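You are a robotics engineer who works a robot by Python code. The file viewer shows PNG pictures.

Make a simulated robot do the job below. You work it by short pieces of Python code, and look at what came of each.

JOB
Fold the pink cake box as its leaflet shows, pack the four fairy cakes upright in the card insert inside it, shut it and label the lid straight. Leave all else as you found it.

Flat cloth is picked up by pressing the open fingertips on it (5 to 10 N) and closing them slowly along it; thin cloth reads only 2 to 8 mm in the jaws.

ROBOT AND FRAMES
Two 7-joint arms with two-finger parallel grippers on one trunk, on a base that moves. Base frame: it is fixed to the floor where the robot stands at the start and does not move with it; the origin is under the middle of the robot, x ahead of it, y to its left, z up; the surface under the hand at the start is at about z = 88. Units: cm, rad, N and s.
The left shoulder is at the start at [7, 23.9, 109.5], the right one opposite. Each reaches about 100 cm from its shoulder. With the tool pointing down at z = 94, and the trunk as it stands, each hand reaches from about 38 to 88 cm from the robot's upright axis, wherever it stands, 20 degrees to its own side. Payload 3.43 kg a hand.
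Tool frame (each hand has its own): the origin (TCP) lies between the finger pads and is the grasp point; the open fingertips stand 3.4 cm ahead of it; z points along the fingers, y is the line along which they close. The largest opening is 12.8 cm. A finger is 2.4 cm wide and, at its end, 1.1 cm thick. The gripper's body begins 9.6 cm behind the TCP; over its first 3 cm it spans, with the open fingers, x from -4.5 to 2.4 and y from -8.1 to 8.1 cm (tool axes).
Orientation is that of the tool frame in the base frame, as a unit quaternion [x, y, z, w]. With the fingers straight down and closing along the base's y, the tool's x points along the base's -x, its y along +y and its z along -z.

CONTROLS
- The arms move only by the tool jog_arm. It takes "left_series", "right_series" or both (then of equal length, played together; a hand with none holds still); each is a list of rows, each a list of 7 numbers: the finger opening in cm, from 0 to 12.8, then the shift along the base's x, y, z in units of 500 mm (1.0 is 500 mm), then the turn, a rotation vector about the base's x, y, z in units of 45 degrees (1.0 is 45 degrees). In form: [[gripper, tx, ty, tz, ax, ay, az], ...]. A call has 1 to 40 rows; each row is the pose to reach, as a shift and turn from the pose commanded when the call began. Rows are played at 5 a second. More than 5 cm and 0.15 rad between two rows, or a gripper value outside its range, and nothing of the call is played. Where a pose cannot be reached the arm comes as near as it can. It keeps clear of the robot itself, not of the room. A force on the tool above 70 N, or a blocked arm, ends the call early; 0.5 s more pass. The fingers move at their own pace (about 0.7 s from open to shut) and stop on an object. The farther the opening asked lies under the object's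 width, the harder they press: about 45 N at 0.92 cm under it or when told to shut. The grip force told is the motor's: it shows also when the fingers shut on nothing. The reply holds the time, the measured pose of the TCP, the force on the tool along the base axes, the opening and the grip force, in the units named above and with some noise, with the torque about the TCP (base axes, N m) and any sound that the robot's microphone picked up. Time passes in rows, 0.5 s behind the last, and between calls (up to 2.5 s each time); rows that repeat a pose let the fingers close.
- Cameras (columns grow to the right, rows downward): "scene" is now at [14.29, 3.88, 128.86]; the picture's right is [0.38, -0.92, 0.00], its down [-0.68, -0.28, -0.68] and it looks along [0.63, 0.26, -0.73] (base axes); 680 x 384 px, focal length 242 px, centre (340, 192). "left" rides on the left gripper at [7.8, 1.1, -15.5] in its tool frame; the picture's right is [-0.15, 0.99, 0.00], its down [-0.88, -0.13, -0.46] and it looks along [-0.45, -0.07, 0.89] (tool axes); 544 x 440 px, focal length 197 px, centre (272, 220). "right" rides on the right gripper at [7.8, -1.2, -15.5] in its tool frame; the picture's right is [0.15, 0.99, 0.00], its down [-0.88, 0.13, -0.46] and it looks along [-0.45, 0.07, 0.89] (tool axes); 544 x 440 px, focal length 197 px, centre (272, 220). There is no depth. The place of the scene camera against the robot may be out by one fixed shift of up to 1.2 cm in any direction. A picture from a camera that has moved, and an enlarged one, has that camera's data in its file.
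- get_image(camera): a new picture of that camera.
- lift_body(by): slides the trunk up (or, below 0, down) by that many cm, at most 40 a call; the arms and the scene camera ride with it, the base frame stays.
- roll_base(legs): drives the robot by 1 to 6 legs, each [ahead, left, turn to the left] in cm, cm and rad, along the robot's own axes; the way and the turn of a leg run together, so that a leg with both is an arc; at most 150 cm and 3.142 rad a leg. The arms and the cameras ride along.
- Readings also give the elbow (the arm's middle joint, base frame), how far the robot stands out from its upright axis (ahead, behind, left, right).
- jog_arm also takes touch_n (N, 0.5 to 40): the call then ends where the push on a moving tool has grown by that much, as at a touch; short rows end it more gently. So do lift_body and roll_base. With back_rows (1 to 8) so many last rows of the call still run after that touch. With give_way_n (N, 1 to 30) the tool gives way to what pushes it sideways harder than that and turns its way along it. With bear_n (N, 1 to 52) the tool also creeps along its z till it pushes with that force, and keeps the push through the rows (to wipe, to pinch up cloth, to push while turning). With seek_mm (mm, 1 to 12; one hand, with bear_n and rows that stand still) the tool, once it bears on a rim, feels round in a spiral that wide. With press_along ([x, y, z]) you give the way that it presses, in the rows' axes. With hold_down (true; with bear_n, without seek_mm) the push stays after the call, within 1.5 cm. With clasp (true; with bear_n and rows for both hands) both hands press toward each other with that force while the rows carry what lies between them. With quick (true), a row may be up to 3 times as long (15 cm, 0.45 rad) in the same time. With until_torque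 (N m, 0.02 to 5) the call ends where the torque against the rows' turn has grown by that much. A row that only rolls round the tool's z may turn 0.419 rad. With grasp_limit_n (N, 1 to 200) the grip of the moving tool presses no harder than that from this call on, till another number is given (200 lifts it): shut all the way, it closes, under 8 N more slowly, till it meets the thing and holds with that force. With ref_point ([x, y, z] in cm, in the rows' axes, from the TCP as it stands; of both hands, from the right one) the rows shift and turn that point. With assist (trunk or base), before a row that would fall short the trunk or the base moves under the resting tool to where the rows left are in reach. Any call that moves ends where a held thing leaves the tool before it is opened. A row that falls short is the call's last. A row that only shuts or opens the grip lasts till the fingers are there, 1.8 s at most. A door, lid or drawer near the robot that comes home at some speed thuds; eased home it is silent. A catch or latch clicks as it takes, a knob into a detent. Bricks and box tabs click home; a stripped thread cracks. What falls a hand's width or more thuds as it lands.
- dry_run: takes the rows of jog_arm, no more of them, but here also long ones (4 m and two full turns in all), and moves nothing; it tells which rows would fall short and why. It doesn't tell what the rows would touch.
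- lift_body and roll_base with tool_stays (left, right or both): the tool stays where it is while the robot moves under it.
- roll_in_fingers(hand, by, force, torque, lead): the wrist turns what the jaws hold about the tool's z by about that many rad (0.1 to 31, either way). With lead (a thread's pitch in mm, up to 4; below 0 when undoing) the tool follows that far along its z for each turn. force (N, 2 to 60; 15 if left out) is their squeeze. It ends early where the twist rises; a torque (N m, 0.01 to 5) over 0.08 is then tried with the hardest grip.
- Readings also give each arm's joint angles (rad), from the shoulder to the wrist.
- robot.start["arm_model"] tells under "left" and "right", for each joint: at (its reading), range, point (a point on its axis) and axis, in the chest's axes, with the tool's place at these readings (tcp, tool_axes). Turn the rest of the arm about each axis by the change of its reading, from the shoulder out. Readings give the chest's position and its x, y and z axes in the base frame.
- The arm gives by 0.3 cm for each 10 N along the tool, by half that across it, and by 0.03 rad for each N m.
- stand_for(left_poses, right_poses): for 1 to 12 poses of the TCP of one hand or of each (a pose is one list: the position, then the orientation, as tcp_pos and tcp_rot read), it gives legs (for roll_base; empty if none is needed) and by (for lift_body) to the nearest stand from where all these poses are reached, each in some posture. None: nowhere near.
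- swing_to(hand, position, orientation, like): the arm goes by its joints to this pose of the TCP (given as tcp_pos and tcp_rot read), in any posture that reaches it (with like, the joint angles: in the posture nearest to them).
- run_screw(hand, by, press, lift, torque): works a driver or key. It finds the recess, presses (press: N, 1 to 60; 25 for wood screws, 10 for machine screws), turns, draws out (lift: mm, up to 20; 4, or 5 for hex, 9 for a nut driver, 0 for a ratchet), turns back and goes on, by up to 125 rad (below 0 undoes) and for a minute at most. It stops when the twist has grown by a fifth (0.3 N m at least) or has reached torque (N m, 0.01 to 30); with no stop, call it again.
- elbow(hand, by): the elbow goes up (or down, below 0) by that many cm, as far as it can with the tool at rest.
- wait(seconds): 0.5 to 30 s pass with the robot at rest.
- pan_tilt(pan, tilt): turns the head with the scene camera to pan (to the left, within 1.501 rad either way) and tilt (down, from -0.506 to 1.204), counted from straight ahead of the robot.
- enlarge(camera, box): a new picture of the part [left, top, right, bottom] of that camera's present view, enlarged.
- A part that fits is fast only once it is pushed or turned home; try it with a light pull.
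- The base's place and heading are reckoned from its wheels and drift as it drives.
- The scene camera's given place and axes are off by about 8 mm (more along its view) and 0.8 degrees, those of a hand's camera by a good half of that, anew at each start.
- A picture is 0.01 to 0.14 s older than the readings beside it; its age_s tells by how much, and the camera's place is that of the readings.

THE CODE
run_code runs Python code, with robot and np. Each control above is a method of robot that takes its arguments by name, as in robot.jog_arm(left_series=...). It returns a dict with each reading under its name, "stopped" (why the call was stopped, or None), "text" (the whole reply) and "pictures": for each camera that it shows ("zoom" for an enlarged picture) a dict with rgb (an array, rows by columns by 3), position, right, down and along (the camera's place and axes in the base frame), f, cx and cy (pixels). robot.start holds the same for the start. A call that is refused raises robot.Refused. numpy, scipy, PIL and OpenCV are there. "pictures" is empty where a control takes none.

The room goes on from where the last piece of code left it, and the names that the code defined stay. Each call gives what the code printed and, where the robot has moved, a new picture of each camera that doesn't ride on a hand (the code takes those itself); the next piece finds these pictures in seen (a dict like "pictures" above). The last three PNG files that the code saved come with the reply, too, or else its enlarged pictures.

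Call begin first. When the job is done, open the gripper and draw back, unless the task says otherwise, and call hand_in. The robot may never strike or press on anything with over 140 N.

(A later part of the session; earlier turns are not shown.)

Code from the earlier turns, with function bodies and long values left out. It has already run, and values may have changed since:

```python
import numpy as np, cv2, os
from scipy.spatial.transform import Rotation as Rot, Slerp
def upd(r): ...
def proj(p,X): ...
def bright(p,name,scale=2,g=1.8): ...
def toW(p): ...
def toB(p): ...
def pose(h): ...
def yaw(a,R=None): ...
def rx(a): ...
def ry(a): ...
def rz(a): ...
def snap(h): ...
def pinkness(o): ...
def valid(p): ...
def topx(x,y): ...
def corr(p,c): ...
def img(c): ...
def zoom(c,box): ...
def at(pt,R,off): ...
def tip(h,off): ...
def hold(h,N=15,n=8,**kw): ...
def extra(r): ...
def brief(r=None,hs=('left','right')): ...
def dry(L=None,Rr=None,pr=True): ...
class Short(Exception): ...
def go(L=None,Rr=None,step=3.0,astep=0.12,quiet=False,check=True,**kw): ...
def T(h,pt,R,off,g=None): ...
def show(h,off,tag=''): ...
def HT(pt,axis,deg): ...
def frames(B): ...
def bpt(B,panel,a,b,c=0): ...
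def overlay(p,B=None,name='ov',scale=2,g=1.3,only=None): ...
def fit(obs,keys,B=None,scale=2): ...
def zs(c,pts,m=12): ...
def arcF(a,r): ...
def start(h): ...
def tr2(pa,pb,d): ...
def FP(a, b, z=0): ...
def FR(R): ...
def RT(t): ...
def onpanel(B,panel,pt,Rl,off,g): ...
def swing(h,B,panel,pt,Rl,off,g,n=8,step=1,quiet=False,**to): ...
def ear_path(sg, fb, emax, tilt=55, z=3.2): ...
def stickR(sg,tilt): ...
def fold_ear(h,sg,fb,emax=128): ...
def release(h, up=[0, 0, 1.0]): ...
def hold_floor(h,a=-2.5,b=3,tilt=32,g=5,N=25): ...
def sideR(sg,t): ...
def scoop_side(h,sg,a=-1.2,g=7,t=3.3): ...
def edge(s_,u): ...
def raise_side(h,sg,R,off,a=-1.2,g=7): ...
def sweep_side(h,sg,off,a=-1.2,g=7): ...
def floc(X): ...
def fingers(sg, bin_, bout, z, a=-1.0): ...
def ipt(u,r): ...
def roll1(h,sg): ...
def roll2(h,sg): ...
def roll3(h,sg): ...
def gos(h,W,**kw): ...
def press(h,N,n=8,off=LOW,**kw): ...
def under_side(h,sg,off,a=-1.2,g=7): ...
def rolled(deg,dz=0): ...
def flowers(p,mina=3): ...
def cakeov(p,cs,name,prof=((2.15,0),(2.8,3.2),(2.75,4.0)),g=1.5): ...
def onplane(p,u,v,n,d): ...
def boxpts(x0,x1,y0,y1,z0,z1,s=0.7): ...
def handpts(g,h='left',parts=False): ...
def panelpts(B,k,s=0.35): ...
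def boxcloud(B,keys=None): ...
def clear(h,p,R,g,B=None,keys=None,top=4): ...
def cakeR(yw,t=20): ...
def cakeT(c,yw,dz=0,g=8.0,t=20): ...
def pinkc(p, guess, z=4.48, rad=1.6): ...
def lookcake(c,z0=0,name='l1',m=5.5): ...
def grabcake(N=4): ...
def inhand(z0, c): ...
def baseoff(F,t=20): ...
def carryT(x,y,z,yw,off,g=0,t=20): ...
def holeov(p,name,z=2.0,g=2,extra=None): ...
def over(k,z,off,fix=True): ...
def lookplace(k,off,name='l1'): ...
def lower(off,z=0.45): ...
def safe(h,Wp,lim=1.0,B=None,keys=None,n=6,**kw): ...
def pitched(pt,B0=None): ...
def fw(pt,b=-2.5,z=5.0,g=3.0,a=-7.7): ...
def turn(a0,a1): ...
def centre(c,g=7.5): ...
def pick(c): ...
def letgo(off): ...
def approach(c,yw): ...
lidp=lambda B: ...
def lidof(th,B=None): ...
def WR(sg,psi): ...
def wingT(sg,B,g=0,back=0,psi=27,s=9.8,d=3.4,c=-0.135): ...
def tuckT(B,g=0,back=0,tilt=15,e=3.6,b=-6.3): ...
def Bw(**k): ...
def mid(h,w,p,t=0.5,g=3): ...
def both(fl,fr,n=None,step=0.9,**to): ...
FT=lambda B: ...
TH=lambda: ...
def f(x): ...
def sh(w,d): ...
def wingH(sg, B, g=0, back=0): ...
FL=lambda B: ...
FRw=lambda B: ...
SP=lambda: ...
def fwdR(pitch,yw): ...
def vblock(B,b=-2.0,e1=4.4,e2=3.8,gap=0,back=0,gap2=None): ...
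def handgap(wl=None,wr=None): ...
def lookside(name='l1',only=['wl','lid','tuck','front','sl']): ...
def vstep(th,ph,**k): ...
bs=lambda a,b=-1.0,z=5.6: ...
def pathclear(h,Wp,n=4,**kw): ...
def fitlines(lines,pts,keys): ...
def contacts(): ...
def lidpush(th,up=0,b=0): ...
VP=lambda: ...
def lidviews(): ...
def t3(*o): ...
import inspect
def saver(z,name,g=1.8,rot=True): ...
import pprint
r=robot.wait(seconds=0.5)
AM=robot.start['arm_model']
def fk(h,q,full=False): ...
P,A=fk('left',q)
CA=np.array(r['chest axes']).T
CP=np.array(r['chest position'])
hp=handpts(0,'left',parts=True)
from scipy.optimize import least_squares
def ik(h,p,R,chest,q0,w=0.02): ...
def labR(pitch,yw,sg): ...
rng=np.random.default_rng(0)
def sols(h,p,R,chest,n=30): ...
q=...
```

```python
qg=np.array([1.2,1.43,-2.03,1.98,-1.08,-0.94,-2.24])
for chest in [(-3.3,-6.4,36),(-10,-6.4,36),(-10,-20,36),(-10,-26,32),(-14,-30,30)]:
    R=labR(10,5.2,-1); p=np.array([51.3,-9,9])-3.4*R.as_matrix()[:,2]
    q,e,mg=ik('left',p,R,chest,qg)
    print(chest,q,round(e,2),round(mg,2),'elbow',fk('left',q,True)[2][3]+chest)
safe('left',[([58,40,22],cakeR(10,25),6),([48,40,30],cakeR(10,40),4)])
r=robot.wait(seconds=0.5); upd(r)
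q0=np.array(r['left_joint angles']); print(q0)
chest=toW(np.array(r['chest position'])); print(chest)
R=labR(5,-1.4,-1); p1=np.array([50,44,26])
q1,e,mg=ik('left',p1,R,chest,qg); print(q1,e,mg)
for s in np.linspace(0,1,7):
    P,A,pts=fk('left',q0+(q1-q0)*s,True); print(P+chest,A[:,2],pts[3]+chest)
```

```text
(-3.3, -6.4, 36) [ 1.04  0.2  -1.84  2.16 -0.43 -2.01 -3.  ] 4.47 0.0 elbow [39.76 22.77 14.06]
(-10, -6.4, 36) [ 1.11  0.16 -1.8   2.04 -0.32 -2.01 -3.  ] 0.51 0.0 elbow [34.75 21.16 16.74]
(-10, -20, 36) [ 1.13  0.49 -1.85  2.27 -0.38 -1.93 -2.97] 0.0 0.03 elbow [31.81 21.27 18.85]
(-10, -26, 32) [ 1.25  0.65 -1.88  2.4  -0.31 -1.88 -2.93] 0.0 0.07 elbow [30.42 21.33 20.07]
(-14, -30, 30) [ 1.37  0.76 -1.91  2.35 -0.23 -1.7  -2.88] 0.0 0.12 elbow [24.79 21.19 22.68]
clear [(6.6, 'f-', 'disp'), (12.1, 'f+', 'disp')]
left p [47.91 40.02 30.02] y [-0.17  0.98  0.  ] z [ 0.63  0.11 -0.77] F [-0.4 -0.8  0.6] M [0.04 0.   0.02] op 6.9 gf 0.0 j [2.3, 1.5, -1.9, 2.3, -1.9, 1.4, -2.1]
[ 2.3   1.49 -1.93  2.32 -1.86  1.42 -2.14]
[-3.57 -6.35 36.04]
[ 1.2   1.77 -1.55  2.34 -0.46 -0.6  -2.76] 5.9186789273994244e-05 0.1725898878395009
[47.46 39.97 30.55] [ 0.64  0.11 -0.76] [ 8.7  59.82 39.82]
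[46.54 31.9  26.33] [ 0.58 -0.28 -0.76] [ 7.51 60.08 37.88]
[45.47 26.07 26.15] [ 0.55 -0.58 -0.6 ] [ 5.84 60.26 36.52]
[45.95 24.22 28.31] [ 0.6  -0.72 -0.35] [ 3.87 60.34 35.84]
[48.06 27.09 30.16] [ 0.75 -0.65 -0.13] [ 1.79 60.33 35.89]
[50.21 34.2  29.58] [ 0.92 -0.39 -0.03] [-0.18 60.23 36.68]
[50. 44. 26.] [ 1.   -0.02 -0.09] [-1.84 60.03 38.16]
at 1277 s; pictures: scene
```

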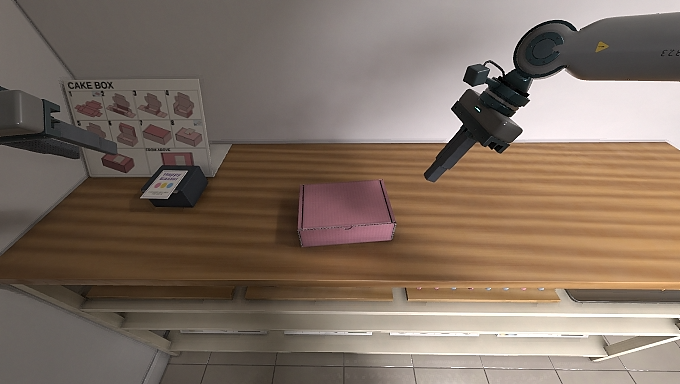

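```python
def ikh(h,p,R,chest,hd,q0,w=0.02):
    Z=Rot.from_euler('z',-hd,degrees=True)
    q,e,mg=ik(h,Z.apply(np.array(p)-np.array(chest)),Z*R,(0,0,0),q0,w)
    el=Z.inv().apply(fk(h,q,True)[2][3])+chest
    return q,e,mg,el
qr=np.array(r['right_joint angles'])
RL=labR(10,5.2,-1); pL=np.array([51.3,-9,9])-3.4*RL.as_matrix()[:,2]
RR=FR(rx(25)*yaw(-90)); pR=np.array([59,-8,8])-3.4*RR.as_matrix()[:,2]
for chest,hd in [((-14,-30,30),0),((-14,-36,30),0),((-14,-42,30),0),((-12,-48,30),0),((-16,-25,30),0),((-18,-20,30),0),((-18,-30,30),0),((-14,-30,30),-10),((-14,-30,30),10),((-14,-36,36),0),((-14,-36,22),0)]:
    q,e,mg,el=ikh('left',pL,RL,chest,hd,qg)
    q2,e2,mg2,el2=ikh('right',pR,RR,chest,hd,qr)
    print(chest,hd,'L',q,round(e,2),round(mg,2),el,'| R',q2,round(e2,2),round(mg2,2))
r2=robot.pan_tilt(pan=-1.3,tilt=0.9); upd(r2)
p=img('scene'); bright(p,'a',2,1.1)
r2=robot.pan_tilt(pan=0.0,tilt=0.8); upd(r2)
```

```text
(-14, -30, 30) 0 L [ 1.37  0.76 -1.91  2.35 -0.23 -1.7  -2.88] 0.0 0.12 [24.79 21.19 22.68] | R [ 1.68 -0.28 -1.89  0.48 -0.85  1.26 -1.01] 0.0 0.12
(-14, -36, 30) 0 L [ 1.41  0.93 -1.96  2.36 -0.27 -1.55 -2.85] 0.0 0.15 [20.1  20.27 24.55] | R [ 1.6  -0.4  -1.57  0.32 -1.2   1.31 -0.98] 1.8 0.0
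(-14, -42, 30) 0 L [ 1.44  1.09 -2.    2.34 -0.31 -1.38 -2.83] 0.0 0.17 [14.66 18.38 26.07] | R [ 1.59 -0.4  -1.57  0.45 -1.24  1.2  -0.85] 4.84 0.0
(-12, -48, 30) 0 L [ 1.44  1.27 -2.01  2.34 -0.38 -1.21 -2.82] 0.0 0.17 [ 9.72 15.82 26.89] | R [ 1.59 -0.4  -1.57  0.58 -1.29  1.11 -0.72] 7.29 0.0
(-16, -25, 30) 0 L [ 1.36  0.63 -1.86  2.26 -0.18 -1.75 -2.9 ] 0.0 0.1 [26.11 21.41 21.74] | R [ 1.68 -0.19 -1.89  0.53 -0.85  1.27 -1.05] 0.0 0.22
(-18, -20, 30) 0 L [ 1.35  0.5  -1.82  2.16 -0.14 -1.77 -2.92] 0.0 0.08 [26.57 21.58 20.9 ] | R [ 1.68 -0.12 -1.89  0.52 -0.84  1.3  -1.12] 0.0 0.28
(-18, -30, 30) 0 L [ 1.41  0.75 -1.91  2.24 -0.19 -1.6  -2.86] 0.0 0.14 [21.46 20.68 23.82] | R [ 1.61 -0.38 -1.67  0.17 -1.06  1.36 -1.14] 2.14 0.02
(-14, -30, 30) -10 L [ 1.34  0.97 -1.93  2.46 -0.28 -1.79 -2.86] 0.0 0.05 [27.73 20.99 22.96] | R [ 1.6  -0.4  -1.57  0.51 -1.2   1.26 -0.96] 3.53 0.0
(-14, -30, 30) 10 L [ 1.4   0.56 -1.9   2.23 -0.19 -1.61 -2.9 ] 0.0 0.11 [21.38 21.   22.72] | R [ 1.75  0.06 -1.94  0.92 -0.89  1.09 -0.8 ] 0.0 0.47
(-14, -36, 36) 0 L [ 1.27  0.9  -1.97  2.27 -0.4  -1.53 -2.8 ] 0.0 0.2 [19.92 19.48 26.55] | R [ 1.51 -0.4  -1.57  0.32 -1.25  1.24 -1.  ] 1.84 0.0
(-14, -36, 22) 0 L [ 1.61  0.95 -1.94  2.45 -0.06 -1.56 -2.91] 0.0 0.07 [19.86 20.93 22.24] | R [ 1.72 -0.4  -1.57  0.31 -1.12  1.38 -0.95] 2.28 0.0
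at 1281 s; pictures: scene, a.png
```

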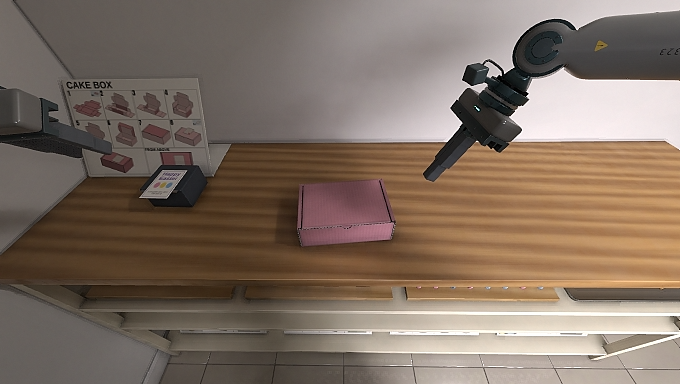

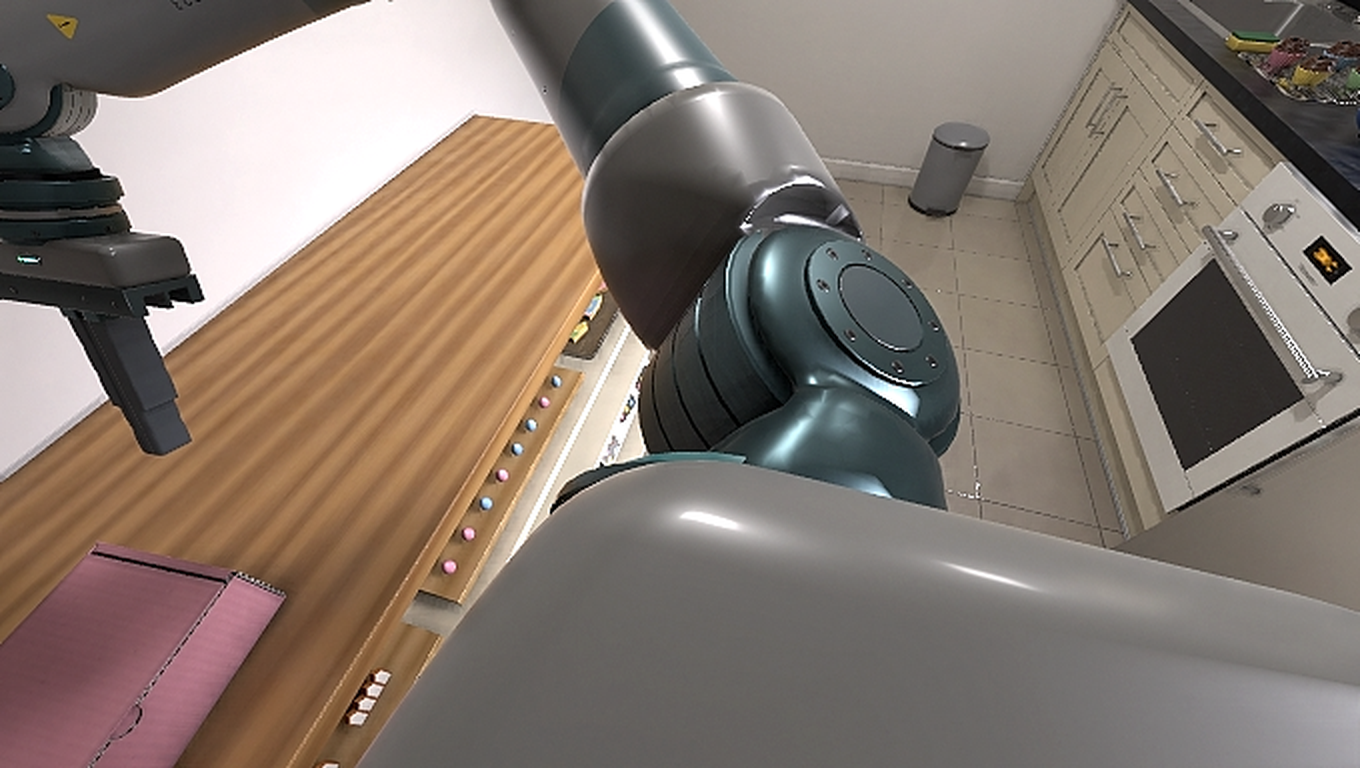

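```python
for chest_,hd in [((-10,-20,36),0),((-8,-16,36),0),((-10,-24,34),0),((-3.5,-6.4,36),0)]:
  for dy in (-15,-25):
    RL=FR(rx(0)*ry(8))*labR(1,dy,-1); pL=np.array([51.3,-9,9])-3.4*RL.as_matrix()[:,2]
    q,e,mg,el=ikh('left',pL,RL,chest_,hd,qg)
    q2,e2,mg2,el2=ikh('right',pR,RR,chest_,hd,qr)
    print(chest_,dy,'L',q,round(e,2),round(mg,2),el,'| R',q2,round(e2,2),round(mg2,2))
R=labR(1,-21.4,-1); pg=np.array([58.1,44.2,7.52])-3.4*R.as_matrix()[:,2]
print('grasp',ikh('left',pg,R,chest,0,qg))
R1=labR(8,-21.4,-1); p1=np.array([50,45,25])
q1,e,mg=ik('left',p1,R1,chest,np.array([1.5,1.5,-2,2.2,-0.9,-0.9,-2.3]),w=0.05); print(q1,e,mg)
for s in np.linspace(0,1,7):
    P,A,pts=fk('left',q0+(q1-q0)*s,True); print(P+chest,A[:,2],pts[3]+chest, clear('left',P+chest,Rot.from_matrix(A),7)[:1])
print(TH())
```

```text
(-10, -20, 36) -15 L [ 1.2   0.67 -1.96  2.32 -0.48 -1.58 -2.88] 0.0 0.12 [29.39 27.85 22.37] | R [ 1.71  0.08 -1.96  1.13 -0.95  0.97 -0.82] 0.0 0.49
(-10, -20, 36) -25 L [ 1.27  0.78 -2.03  2.31 -0.57 -1.31 -2.79] 0.0 0.2 [27.32 31.68 25.11] | R [ 1.71  0.08 -1.96  1.13 -0.95  0.97 -0.82] 0.0 0.49
(-8, -16, 36) -15 L [ 1.16  0.56 -1.93  2.33 -0.48 -1.69 -2.94] 0.0 0.06 [32.96 27.78 19.9 ] | R [ 1.74  0.19 -1.98  1.31 -0.98  0.92 -0.78] 0.0 0.58
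(-8, -16, 36) -25 L [ 1.22  0.67 -2.    2.34 -0.55 -1.43 -2.86] 0.0 0.14 [31.42 32.06 22.83] | R [ 1.74  0.19 -1.98  1.31 -0.98  0.92 -0.78] 0.0 0.58
(-10, -24, 34) -15 L [ 1.27  0.78 -1.99  2.38 -0.48 -1.51 -2.86] 0.0 0.13 [27.31 27.77 23.33] | R [ 1.72 -0.   -1.94  1.05 -0.93  1.01 -0.81] 0.0 0.4
(-10, -24, 34) -25 L [ 1.33  0.89 -2.05  2.35 -0.57 -1.22 -2.77] 0.0 0.16 [24.51 31.34 25.88] | R [ 1.72 -0.   -1.94  1.05 -0.93  1.01 -0.81] 0.0 0.4
(-3.5, -6.4, 36) -15 L [ 1.11  0.26 -1.93  2.29 -0.47 -1.94 -3.  ] 0.0 0.0 [40.39 25.56 16.43] | R [ 1.8   0.43 -2.04  1.61 -1.05  0.86 -0.74] 0.0 0.53
(-3.5, -6.4, 36) -25 L [ 1.11  0.4  -1.94  2.34 -0.53 -1.68 -3.  ] 0.0 0.0 [39.09 31.14 17.15] | R [ 1.8   0.43 -2.04  1.61 -1.05  0.86 -0.74] 0.0 0.53
grasp (array([ 1.27,  1.07, -1.86,  0.17, -2.57, -1.28, -0.23]), np.float64(1.6753532891489094), np.float64(0.138043490333922), array([14.64, 23.8 , 14.42]))
[ 1.73  1.33 -1.57  0.6  -0.33  1.14 -2.94] 0.001292211422387649 0.06640053249408062
[37.03 10.32 16.51] [ 0.64  0.11 -0.76] [-1.72 30.17 25.78] [(9.0, 'f-', 'sl')]
[39.91 13.72 15.47] [ 0.51 -0.04 -0.86] [-0.59 29.97 26.06] [(8.2, 'f-', 'sl')]
[42.83 17.01 15.8 ] [ 0.45 -0.24 -0.86] [ 0.63 29.75 26.16] [(10.2, 'f-', 'sl')]
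[45.97 21.15 17.39] [ 0.49 -0.43 -0.76] [ 1.9  29.5  26.04] [(11.7, 'f+', 'counter')]
[48.89 27.01 19.85] [ 0.61 -0.53 -0.58] [ 3.19 29.22 25.71] [(13.4, 'f+', 'disp')]
[50.64 35.05 22.58] [ 0.78 -0.51 -0.37] [ 4.48 28.91 25.16] [(10.5, 'f+', 'disp')]
[50. 45. 25.] [ 0.92 -0.36 -0.14] [ 5.73 28.58 24.39] [(12.8, 'f+', 'disp')]
0.0
at 1281 s; pictures: none, as the robot has not moved
```

```python
r=robot.wait(seconds=0.5); upd(r)
CH=toW(np.array(r['chest position'])); q0=np.array(r['left_joint angles']); print(CH,q0)
R=labR(1,-21.4,-1); pg=np.array([58.1,44.2,7.52])-3.4*R.as_matrix()[:,2]
print('grasp',ikh('left',pg,R,CH,0,qg))
R1=labR(8,-21.4,-1); p1=np.array([50,45,25])
q1,e,mg=ik('left',p1,R1,CH,np.array([1.5,1.5,-2,2.2,-0.9,-0.9,-2.3]),w=0.05); print(q1,e,mg)
for s in np.linspace(0,1,7):
    P,A,pts=fk('left',q0+(q1-q0)*s,True); print(P+CH,A[:,2],pts[3]+CH, clear('left',P+CH,Rot.from_matrix(A),7)[:1])
# rotation base<->W
e1=toB(np.array([1.,0,0]))-toB(np.zeros(3)); print(e1, np.arctan2(e1[1],e1[0]))
RBW=Rot.from_euler('z',np.arctan2(e1[1],e1[0]))
print((RBW*pose('left')[1]).as_quat(), r['left_tcp_rot'], toB(pose('left')[0]), r['left_tcp_pos'])
```

```text
[-3.58 -6.34 36.04] [ 2.3   1.49 -1.92  2.31 -1.86  1.42 -2.14]
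grasp (array([ 1.29,  1.45, -2.1 ,  1.73, -1.78, -0.77, -1.57]), np.float64(4.6425352367996594e-05), np.float64(0.46262600027151013), array([10.23, 59.59, 32.41]))
[ 1.97  1.86 -2.1   2.09 -0.77  0.13 -2.55] 0.0005012160109571061 0.4234301442183015
[47.53 40.04 30.65] [ 0.64  0.11 -0.76] [ 8.75 59.81 39.88] [(20.9, 'f-', 'disp')]
[47.04 36.62 26.88] [ 0.59 -0.15 -0.79] [ 6.93 60.15 37.82] [(17.1, 'f+', 'disp')]
[46.73 33.95 25.2 ] [ 0.57 -0.39 -0.72] [ 4.88 60.32 35.96] [(15.1, 'f+', 'disp')]
[47.07 32.94 25.12] [ 0.6  -0.55 -0.58] [ 2.63 60.33 34.35] [(14.6, 'f+', 'disp')]
[48.11 34.31 25.74] [ 0.69 -0.6  -0.41] [ 0.22 60.16 32.98] [(14.4, 'f+', 'disp')]
[49.38 38.39 26.  ] [ 0.81 -0.54 -0.24] [-2.32 59.82 31.9 ] [(13.9, 'f+', 'disp')]
[50. 45. 25.] [ 0.92 -0.36 -0.14] [-4.96 59.32 31.1 ] [(12.8, 'f+', 'disp')]
[0.97 0.23 0.  ] 0.2359999999999992
[-0.19  0.92  0.07  0.33] [-0.192, 0.921, 0.068, 0.333] [ 41.09  32.35 118.06] [41.09, 32.35, 118.06]
at 1282 s; pictures: scene
```

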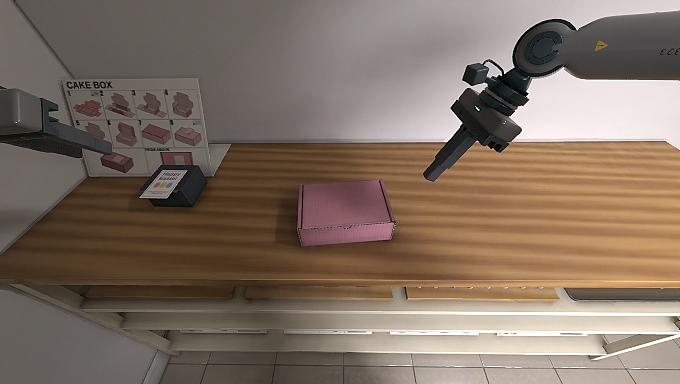

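```python
R1=labR(1,-21.4,-1); p1=np.array([50,42,21])
q1,e,mg=ik('left',p1,R1,CH,np.array([1.2,1.5,-1.9,2.1,-1.2,-0.7,-2.1]),w=0.05); print(q1,e,mg)
mn=99
for s in np.linspace(0,1,9):
    P,A,pts=fk('left',q0+(q1-q0)*s,True); c=clear('left',P+CH,Rot.from_matrix(A),7)[0]; mn=min(mn,c[0]); print(P+CH,A[:,2],pts[3]+CH,c)
assert mn>6 and e<0.1 and q1[5]<-0.3
r=robot.swing_to(hand='left',position=list(map(float,toB(p1))),orientation=list(map(float,(RBW*R1).as_quat())),like=list(map(float,q1)))
upd(r); C={'left':None,'right':None}
print(r['stopped']); brief(r)
p=img('left'); bright(p,'l',2,1.3)
```

```text
[ 1.22  1.73 -1.73  2.11 -1.66 -0.44 -1.69] 0.00031754172705073745 0.4021573035262578
[47.53 40.04 30.65] [ 0.64  0.11 -0.76] [ 8.75 59.81 39.88] (20.9, 'f-', 'disp')
[49.29 37.35 27.42] [ 0.66 -0.07 -0.75] [ 8.11 60.   38.43] (16.8, 'f+', 'disp')
[50.51 35.24 24.95] [ 0.68 -0.23 -0.7 ] [ 7.19 60.15 37.22] (13.3, 'f+', 'disp')
[51.33 33.94 23.19] [ 0.71 -0.35 -0.61] [ 6.06 60.26 36.31] (11.1, 'f+', 'disp')
[51.84 33.61 22.02] [ 0.74 -0.43 -0.51] [ 4.78 60.33 35.72] (10.0, 'f+', 'disp')
[52.04 34.32 21.31] [ 0.79 -0.47 -0.39] [ 3.41 60.36 35.49] (9.1, 'f+', 'disp')
[51.87 36.04 20.94] [ 0.84 -0.47 -0.26] [ 2.03 60.35 35.61] (8.5, 'f+', 'disp')
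[51.23 38.67 20.85] [ 0.89 -0.43 -0.14] [ 0.72 60.3  36.09] (8.5, 'f+', 'disp')
[50. 42. 21.] [ 0.93 -0.36 -0.02] [-0.46 60.22 36.91] (9.1, 'f+', 'disp')
None
left p [49.97 42.2  20.86] y [-0.02  0.01 -1.  ] z [ 0.93 -0.37 -0.02] F [ 0.8  0.4 -0.7] M [0.02 0.04 0.02] op 4.03 gf 0.1 j [1.3, 1.7, -1.8, 2.1, -1.7, -0.4, -1.7]
right p [ 52.48 -26.43  21.02] y [1.   0.09 0.  ] z [-0.04  0.42 -0.91] F [ 0.2 -0.1  0.2] M [-0.   -0.02  0.01] op 0.0 gf 32.3 j [2.0, 0.9, -2.0, 1.9, -1.0, 1.1, -0.8]
at 1286 s; pictures: scene, l.png
```

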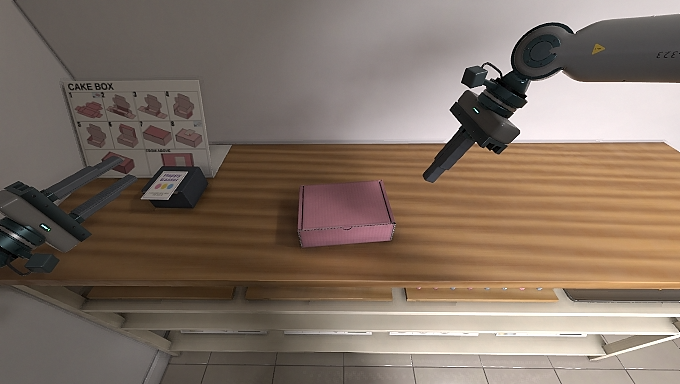

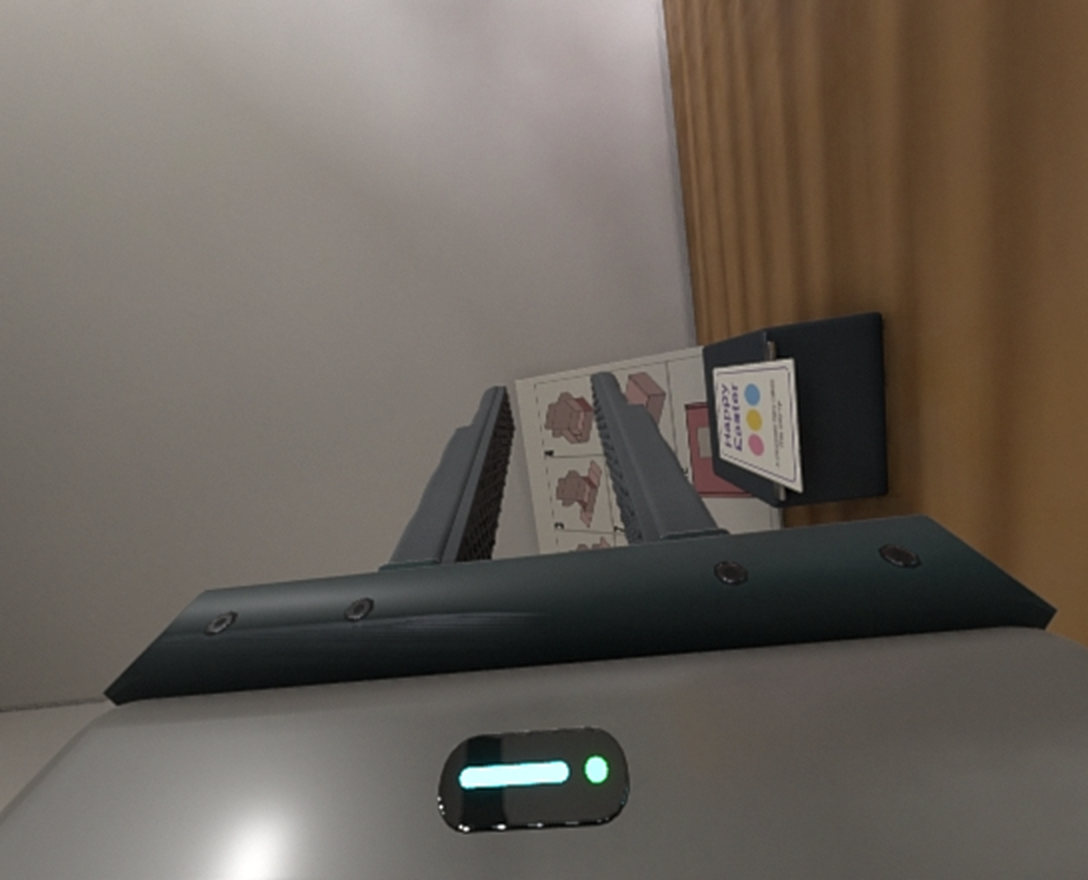

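```python
pl1=p
P,Rh=pose('left')
def toolpt(pic,u,v,axis,val,h='left',PR=None):
    P,Rh=PR or pose(h)
    d=pic['along']*pic['f']+pic['right']*(u-pic['cx'])+pic['down']*(v-pic['cy'])
    o=Rh.inv().apply(np.array(pic['position'])-P); d=Rh.inv().apply(d)
    return o+d*(val-o[axis])/d[axis]
pp={k:(np.array(v) if k in('position','right','down','along') else v) for k,v in p.items()}
print(Rh.inv().apply(pp['position']-P))
for (u,v) in [(205,591),(927,516)]: print('rail front',toolpt(pp,u/2,v/2,2,-9.6))
for (u,v) in [(105,693),(1055,610)]: print('rail back',toolpt(pp,u/2,v/2,0,2.4))
for (u,v) in [(505,387),(490,388),(473,426),(456,430),(394,564),(441,560),(592,375),(611,374),(628,404),(643,406),(717,529)]: print('finger',toolpt(pp,u/2,v/2,0,1.2))
z=zs('scene',[P+Rh.apply(x) for x in ([0,-8,-25],[0,8,4],[0,8,-25],[0,-8,4])],10); saver(z,'a.png',1.6,False)
```

```text
[  7.43   0.76 -14.78]
rail front [ 2.58 -6.36 -9.6 ]
rail front [ 2.53  6.32 -9.6 ]
rail back [  2.4   -6.64 -11.32]
rail back [  2.4    6.46 -11.33]
finger [ 1.2  -2.25  3.83]
finger [ 1.2  -3.03  4.  ]
finger [ 1.2  -3.14 -0.46]
finger [ 1.2  -3.81 -0.63]
finger [ 1.2  -3.77 -7.9 ]
finger [ 1.2  -2.62 -7.94]
finger [1.2  2.09 3.82]
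finger [1.2  2.98 3.57]
finger [ 1.2   3.09 -0.32]
finger [ 1.2   3.59 -0.7 ]
finger [ 1.2   3.67 -7.9 ]
at 1286 s; pictures: a.png
```

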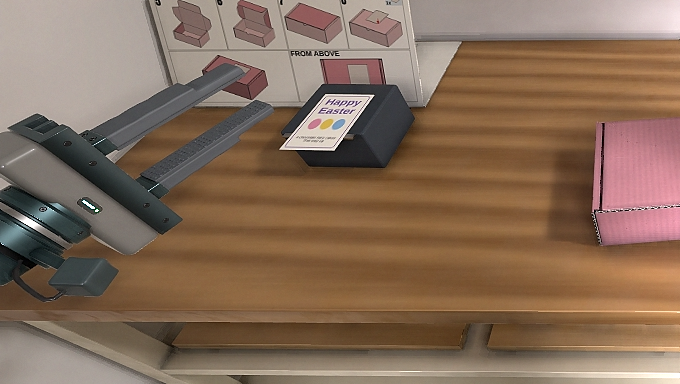

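```python
if 'handpts0' not in globals(): handpts0=handpts
def handpts(g,h='left',parts=False):
    d=handpts0(g,h,parts=True); d={k:v.copy() for k,v in d.items()}
    if g is not None and g<7: d['body'][:,1]*=6.8/8.1
    return d if parts else np.vstack(list(d.values()))
RG=labR(1,-21.4,-1); zG=RG.as_matrix()[:,2]
tipG=np.array([57.95,44.2,7.52])
def LT(tp,R,g): return (np.array(tp)-3.4*R.as_matrix()[:,2],R,g)
pre=tipG-6*zG
safe('left',[LT(pre+[0,0,4.0],RG,3)],lim=2.0)
p=img('left'); pl2=p; PR2=pose('left'); bright(p,'l2',2,1.3)
safe('left',[LT(pre+[0,0,0.0],RG,3)],lim=0.5,step=0.5,touch_n=5)
p=img('left'); pl3=p; PR3=pose('left'); bright(p,'l3',2,1.3)
```

```text
clear [(4.0, 'f+', 'disp')]
left p [49.4  47.42 11.8 ] y [-0.01  0.   -1.  ] z [ 0.93 -0.37 -0.01] F [-0.9 -0.2  1. ] M [0.01 0.02 0.02] op 2.99 gf 0.1 j [1.2, 1.6, -1.9, 1.9, -1.9, -0.7, -1.5]
clear [(1.1, 'body', 'counter')]
left p [49.14 47.45  7.84] y [-0.01  0.   -1.  ] z [ 0.93 -0.37 -0.01] F [ 0.2 -0.  -0.6] M [-0.01  0.01 -0.03] op 2.99 gf 0.1 j [1.1, 1.6, -1.9, 1.8, -1.9, -0.8, -1.5]
at 1290 s; pictures: scene, l2.png, l3.png
```

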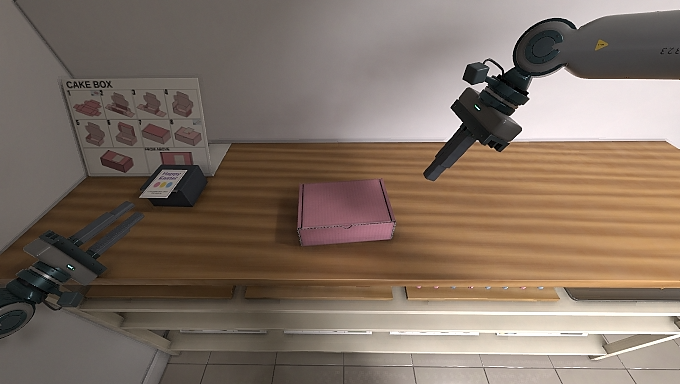

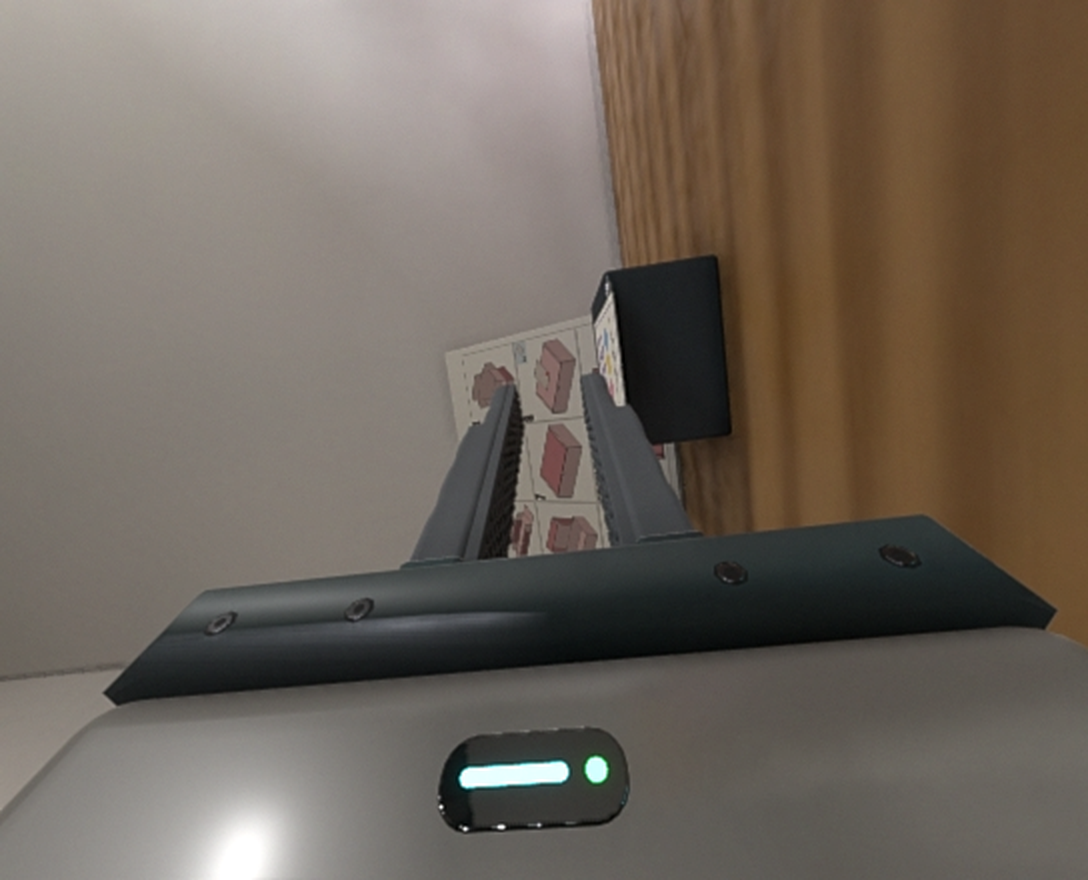

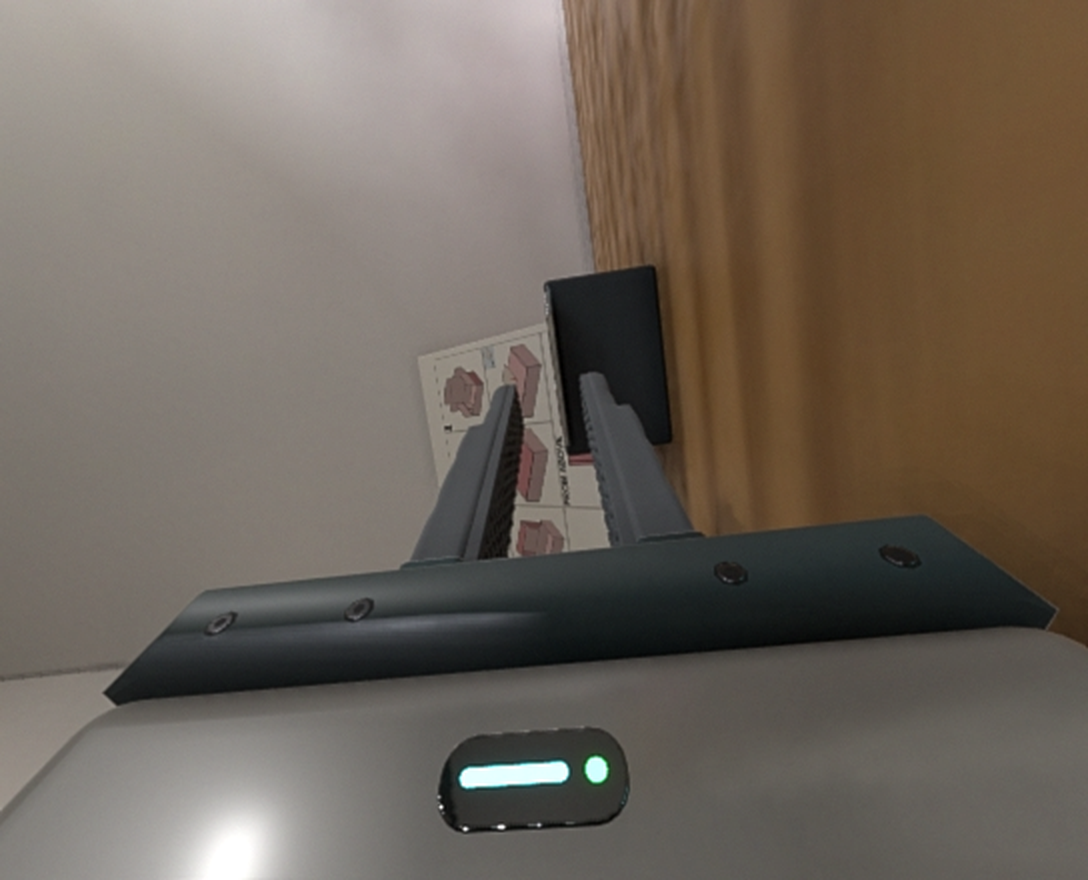

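```python
z=zoom('left',[220,125,344,225]); zl=z; saver(z,'a.png',2.2,False)
LC=np.array([[56.3,40.36,7.52],[56.52,47.99,7.52],[67.85,47.68,7.52],[67.74,40.04,7.52]])
for X in LC: print(proj(z,X), proj(pl2,X), proj(pl1,X))
print(z['position'])
z2=zs('scene',[tipG+[-8,6,0],tipG+[12,-7,0],tipG+[0,-7,-7]],6); saver(z2,'b.png',1.5,False)
```

```text
[228.53 123.54] [305.74 147.03] [394.43 180.94]
[266.51 406.44] [313.12 212.39] [398.59 247.09]
[265.44 374.99] [302.42 206.81] [359.42 229.78]
[239.97 184.48] [297.13 162.99] [355.3  185.54]
[32.73 45.96  7.25]
at 1290 s; pictures: a.png, b.png
```

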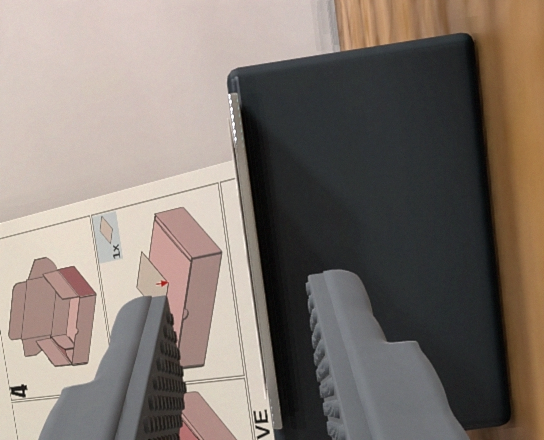

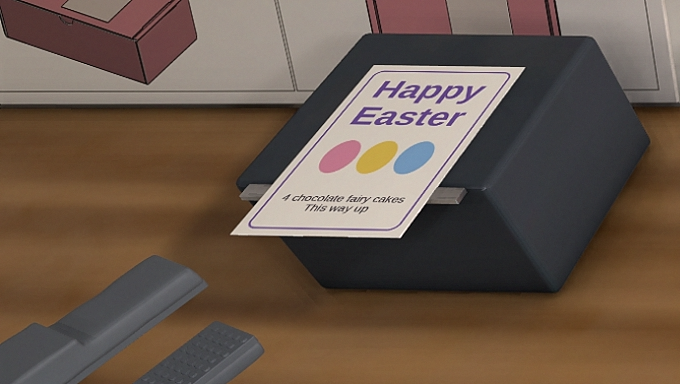

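```python
P,Rh=pose('left')
print('pred tips',proj(zl,P+Rh.apply([1.2,-1.5,3.4])),proj(zl,P+Rh.apply([1.2,1.5,3.4])))
def meas(h,n=3):
    Ps=[];Qs=[];Fs=[]
    for i in range(n):
        r=robot.wait(seconds=0.5); upd(r); P,Rh=pose(h); Ps.append(P); Qs.append(Rh.as_quat()); Fs.append(r[h+'_mean force'])
    return np.mean(Ps,0),Rot.from_quat(Qs).mean(),RBW.inv().apply(np.mean(Fs,0))
P,Rh,F=meas('left',2); print(P,F,(Rh*RG.inv()).as_rotvec(degrees=True))
offL=LT(pre,RG,3)[0]-P; print('offset',offL)
dR=RG*Rh.inv()
RGc=dR*RG
def LTc(tp,g,R=RG): 
    p_,R_,g_=LT(tp,R,g); return (p_+offL,dR*R_,g_)
go(L=[LTc(tipG-1.0*zG,3)],step=0.5,touch_n=3)
P,Rh,F=meas('left',2); print(P+Rh.apply([0,0,3.4]),F,(Rh*RG.inv()).as_rotvec(degrees=True))
z=zoom('left',[220,125,344,225]); saver(z,'a.png',2.2,False)
z2=zs('scene',[tipG+[-8,6,0],tipG+[12,-7,0],tipG+[0,-7,-7]],6); saver(z2,'b.png',1.5,False)
```

```text
pred tips [169.58 304.96] [304.76 286.31]
[49.14 47.45  7.8 ] [-0.08  0.15 -0.01] [-0.16 -0.09 -0.09]
offset [ 0.06  0.18 -0.12]
left p [53.99 45.82  7.65] y [-0.02  0.01 -1.  ] z [ 0.93 -0.37 -0.02] F [-0.5 -0.2 -0.1] M [ 0.01  0.03 -0.02] op 2.99 gf 0.0 j [1.1, 1.5, -1.9, 1.8, -1.8, -0.7, -1.6]
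[57.15 44.58  7.59] [0.03 0.04 0.11] [ 0.34 -0.01 -0.1 ]
at 1295 s; pictures: scene, a.png, b.png
```

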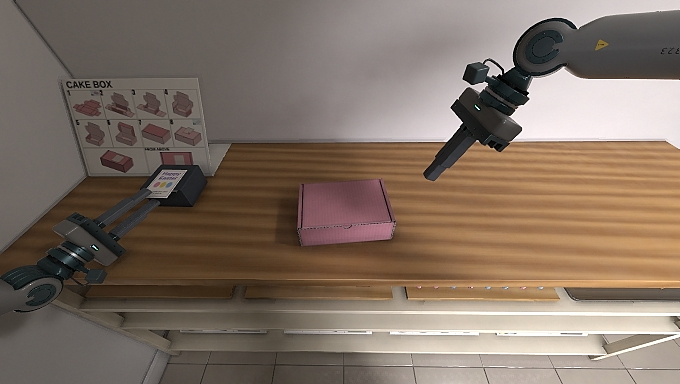

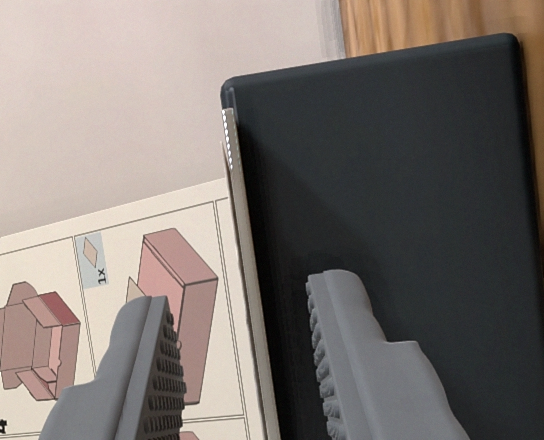

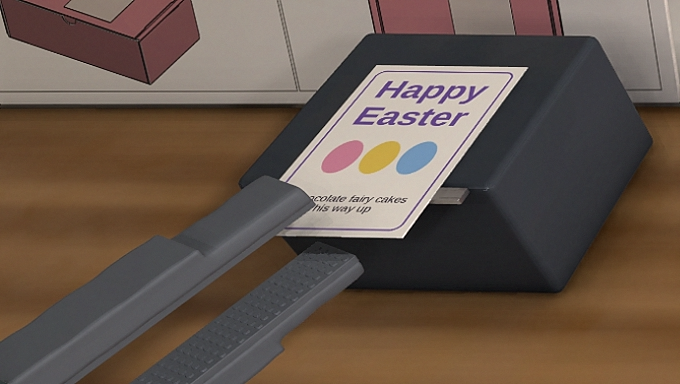

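```python
offL=offL+np.array([-0.1,0,-0.08])
go(L=[LTc(tipG,3)],step=0.3,touch_n=2)
go(L=[LTc(tipG,2.0),LTc(tipG,1.2),LTc(tipG,0.8)],step=0.3,touch_n=2)
P,Rh,F=meas('left',2); print(P+Rh.apply([0,0,3.4]),F,(Rh*RG.inv()).as_rotvec(degrees=True))
z=zoom('left',[230,150,324,226]); saver(z,'a.png',2.2,False)
z2=zs('scene',[tipG+[-5,6,0],tipG+[10,-6,0],tipG+[0,-6,-4]],4); saver(z2,'b.png',1.5,False)
```

```text
left p [54.91 45.34  7.59] y [-0.02  0.01 -1.  ] z [ 0.93 -0.37 -0.02] F [ 0.1 -0.2  0.9] M [-0.01 -0.01  0.02] op 2.99 gf 0.1 j [1.1, 1.5, -1.9, 1.8, -1.8, -0.7, -1.6]
left p [54.56 45.79  7.48] y [-0.02  0.01 -1.  ] z [ 0.93 -0.36 -0.02] F [ 0.  -0.3 -0.4] M [ 0.03 -0.01  0.01] op 0.78 gf 0.1 j [1.1, 1.5, -1.9, 1.8, -1.8, -0.7, -1.6]
[57.73 44.56  7.42] [ 0.11 -0.05 -0.02] [0.16 0.16 0.37]
at 1298 s; pictures: scene, a.png, b.png
```

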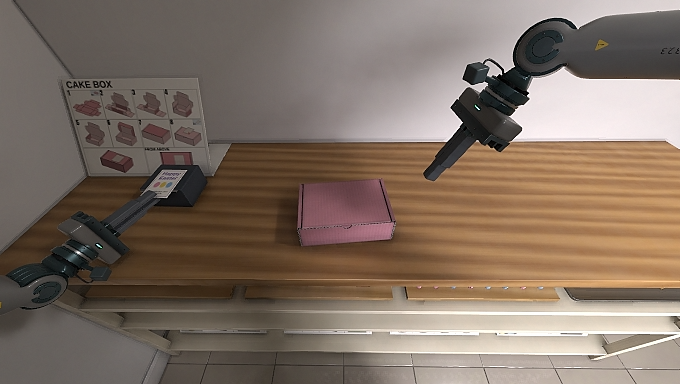

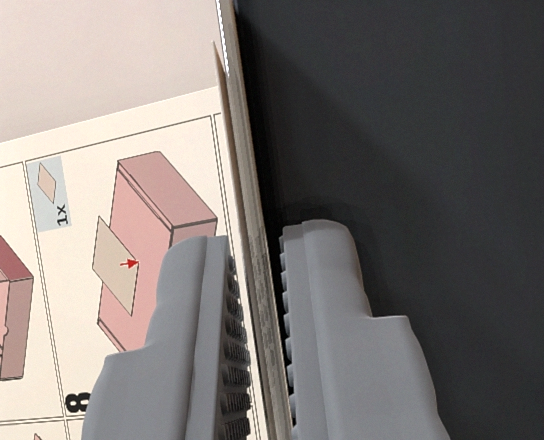

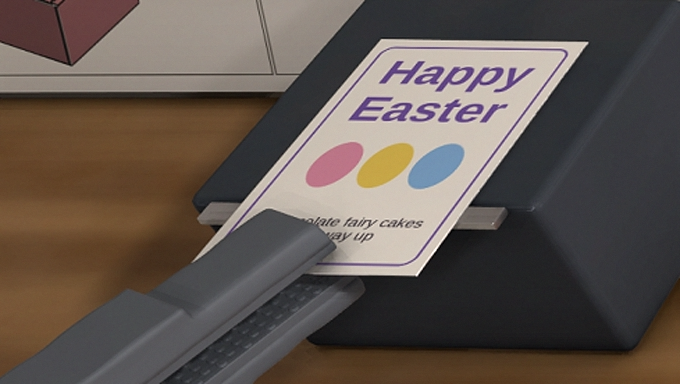

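```python
offL=offL+np.array([0.25,-0.2,0.17])
go(L=[LTc(tipG,0.8)],step=0.15,touch_n=2)
P,Rh,F=meas('left',2); print(P+Rh.apply([0,0,3.4]),F,(Rh*RG.inv()).as_rotvec(degrees=True))
z=zoom('left',[230,150,324,226]); saver(z,'a.png',2.2,False)
z2=zs('scene',[tipG+[-5,6,0],tipG+[10,-6,0],tipG+[0,-6,-4]],4); saver(z2,'b.png',1.5,False)
```

```text
left p [54.88 45.47  7.52] y [-0.02  0.01 -1.  ] z [ 0.93 -0.36 -0.02] F [0.6 0.6 0.4] M [ 0.01 -0.01 -0.01] op 0.78 gf 0.0 j [1.1, 1.5, -1.9, 1.8, -1.8, -0.7, -1.6]
[58.05 44.26  7.44] [-0.04  0.23  0.12] [0.16 0.16 0.37]
at 1300 s; pictures: scene, a.png, b.png
```

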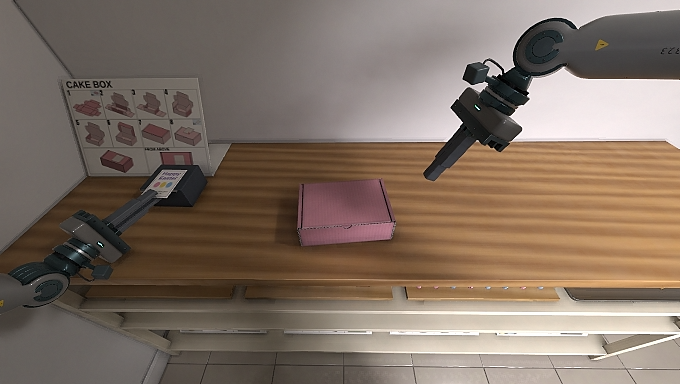

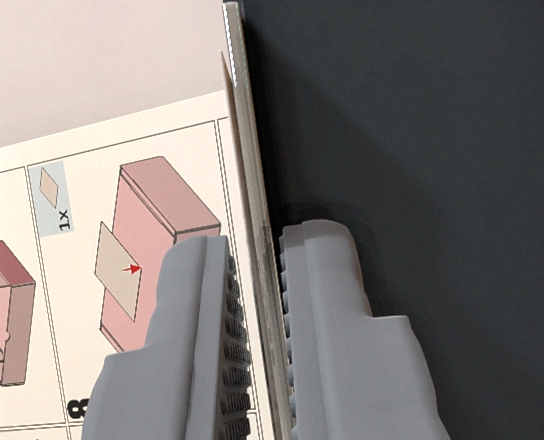

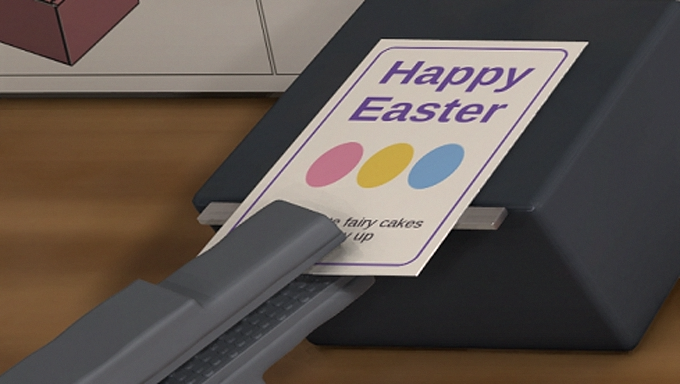

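```python
offL=offL+np.array([0,0,0.18])
go(L=[LTc(tipG,0.8)],step=0.1,touch_n=2)
P,Rh,F=meas('left',1); print(P+Rh.apply([0,0,3.4]),F)
go(L=[LTc(tipG,0.4),LTc(tipG,0.0),LTc(tipG,0.0),LTc(tipG,0.0)],grasp_limit_n=20)
P,Rh,F=meas('left',3); print(P+Rh.apply([0,0,3.4]),F,(Rh*RG.inv()).as_rotvec(degrees=True)); PG,RhG=P,Rh
brief()
z=zoom('left',[210,130,344,238]); saver(z,'a.png',2.2,False)
z2=zs('scene',[tipG+[-5,6,0],tipG+[10,-6,0],tipG+[0,-6,-4]],4); saver(z2,'b.png',1.5,False); zg=z2
```

```text
left p [54.98 45.57  7.63] y [-0.02  0.01 -1.  ] z [ 0.93 -0.36 -0.02] F [ 0.7  1.2 -0.9] M [0.   0.   0.02] op 0.78 gf 0.1 j [1.1, 1.5, -1.9, 1.8, -1.8, -0.7, -1.6]
[58.15 44.35  7.57] [ 0.11 -0.38 -0.03]
left p [54.92 45.59  7.56] y [-0.02  0.   -1.  ] z [ 0.93 -0.36 -0.02] F [-0.3 -0.8  0.8] M [ 0.   -0.03  0.01] op 0.0 gf 16.8 j [1.1, 1.5, -1.9, 1.8, -1.8, -0.7, -1.6]
[58.09 44.37  7.48] [-0.03 -0.16  0.44] [-0.13  0.19  0.43]
left p [54.92 45.58  7.55] y [-0.02  0.   -1.  ] z [ 0.93 -0.36 -0.02] F [ 0.4  0.8 -0.3] M [-0.01 -0.04  0.03] op 0.0 gf 16.3 j [1.1, 1.5, -1.9, 1.8, -1.8, -0.7, -1.6]
right p [ 52.46 -26.44  21.03] y [1.   0.09 0.  ] z [-0.04  0.42 -0.91] F [-0.3  0.3 -0.2] M [ 0.02 -0.   -0.01] op 0.0 gf 32.3 j [2.0, 0.9, -2.0, 1.9, -1.0, 1.1, -0.8]
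at 1304 s; pictures: scene, a.png, b.png
```

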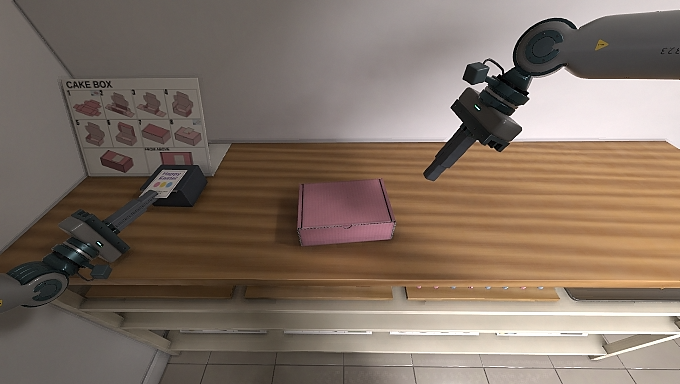

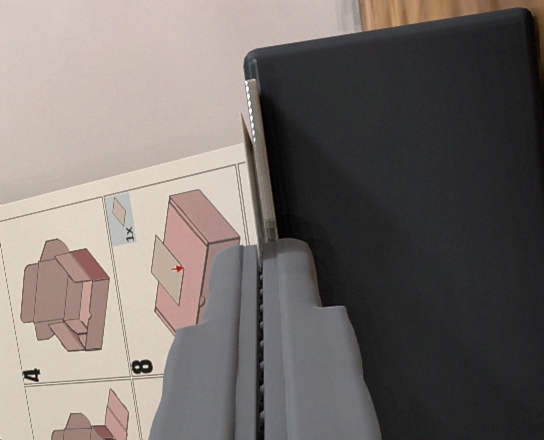

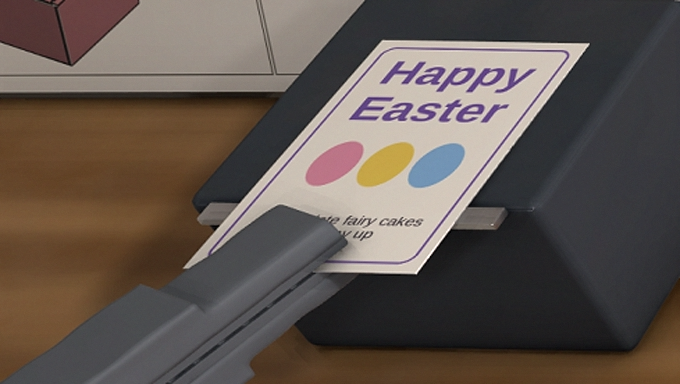

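```python
go(L=[LTc(tipG+[-0.4,0,0.9],0.0)],step=0.15,touch_n=6)
P,Rh,F=meas('left',2); print(P+Rh.apply([0,0,3.4]),F,(Rh*RG.inv()).as_rotvec(degrees=True))
z=zoom('left',[210,130,344,238]); saver(z,'a.png',2.2,False)
z2=zs('scene',[tipG+[-5,6,0],tipG+[10,-6,0],tipG+[0,-6,-4]],4); saver(z2,'b.png',1.5,False)
```

```text
left p [54.47 45.36  8.51] y [-0.02  0.01 -1.  ] z [ 0.93 -0.36 -0.02] F [-0.3  0.4  1.4] M [-0.03  0.01  0.01] op 0.0 gf 16.2 j [1.1, 1.5, -1.9, 1.8, -1.8, -0.7, -1.6]
[57.65 44.15  8.44] [ 0.17 -0.23  0.03] [-0.02  0.34  0.37]
at 1307 s; pictures: scene, a.png, b.png
```

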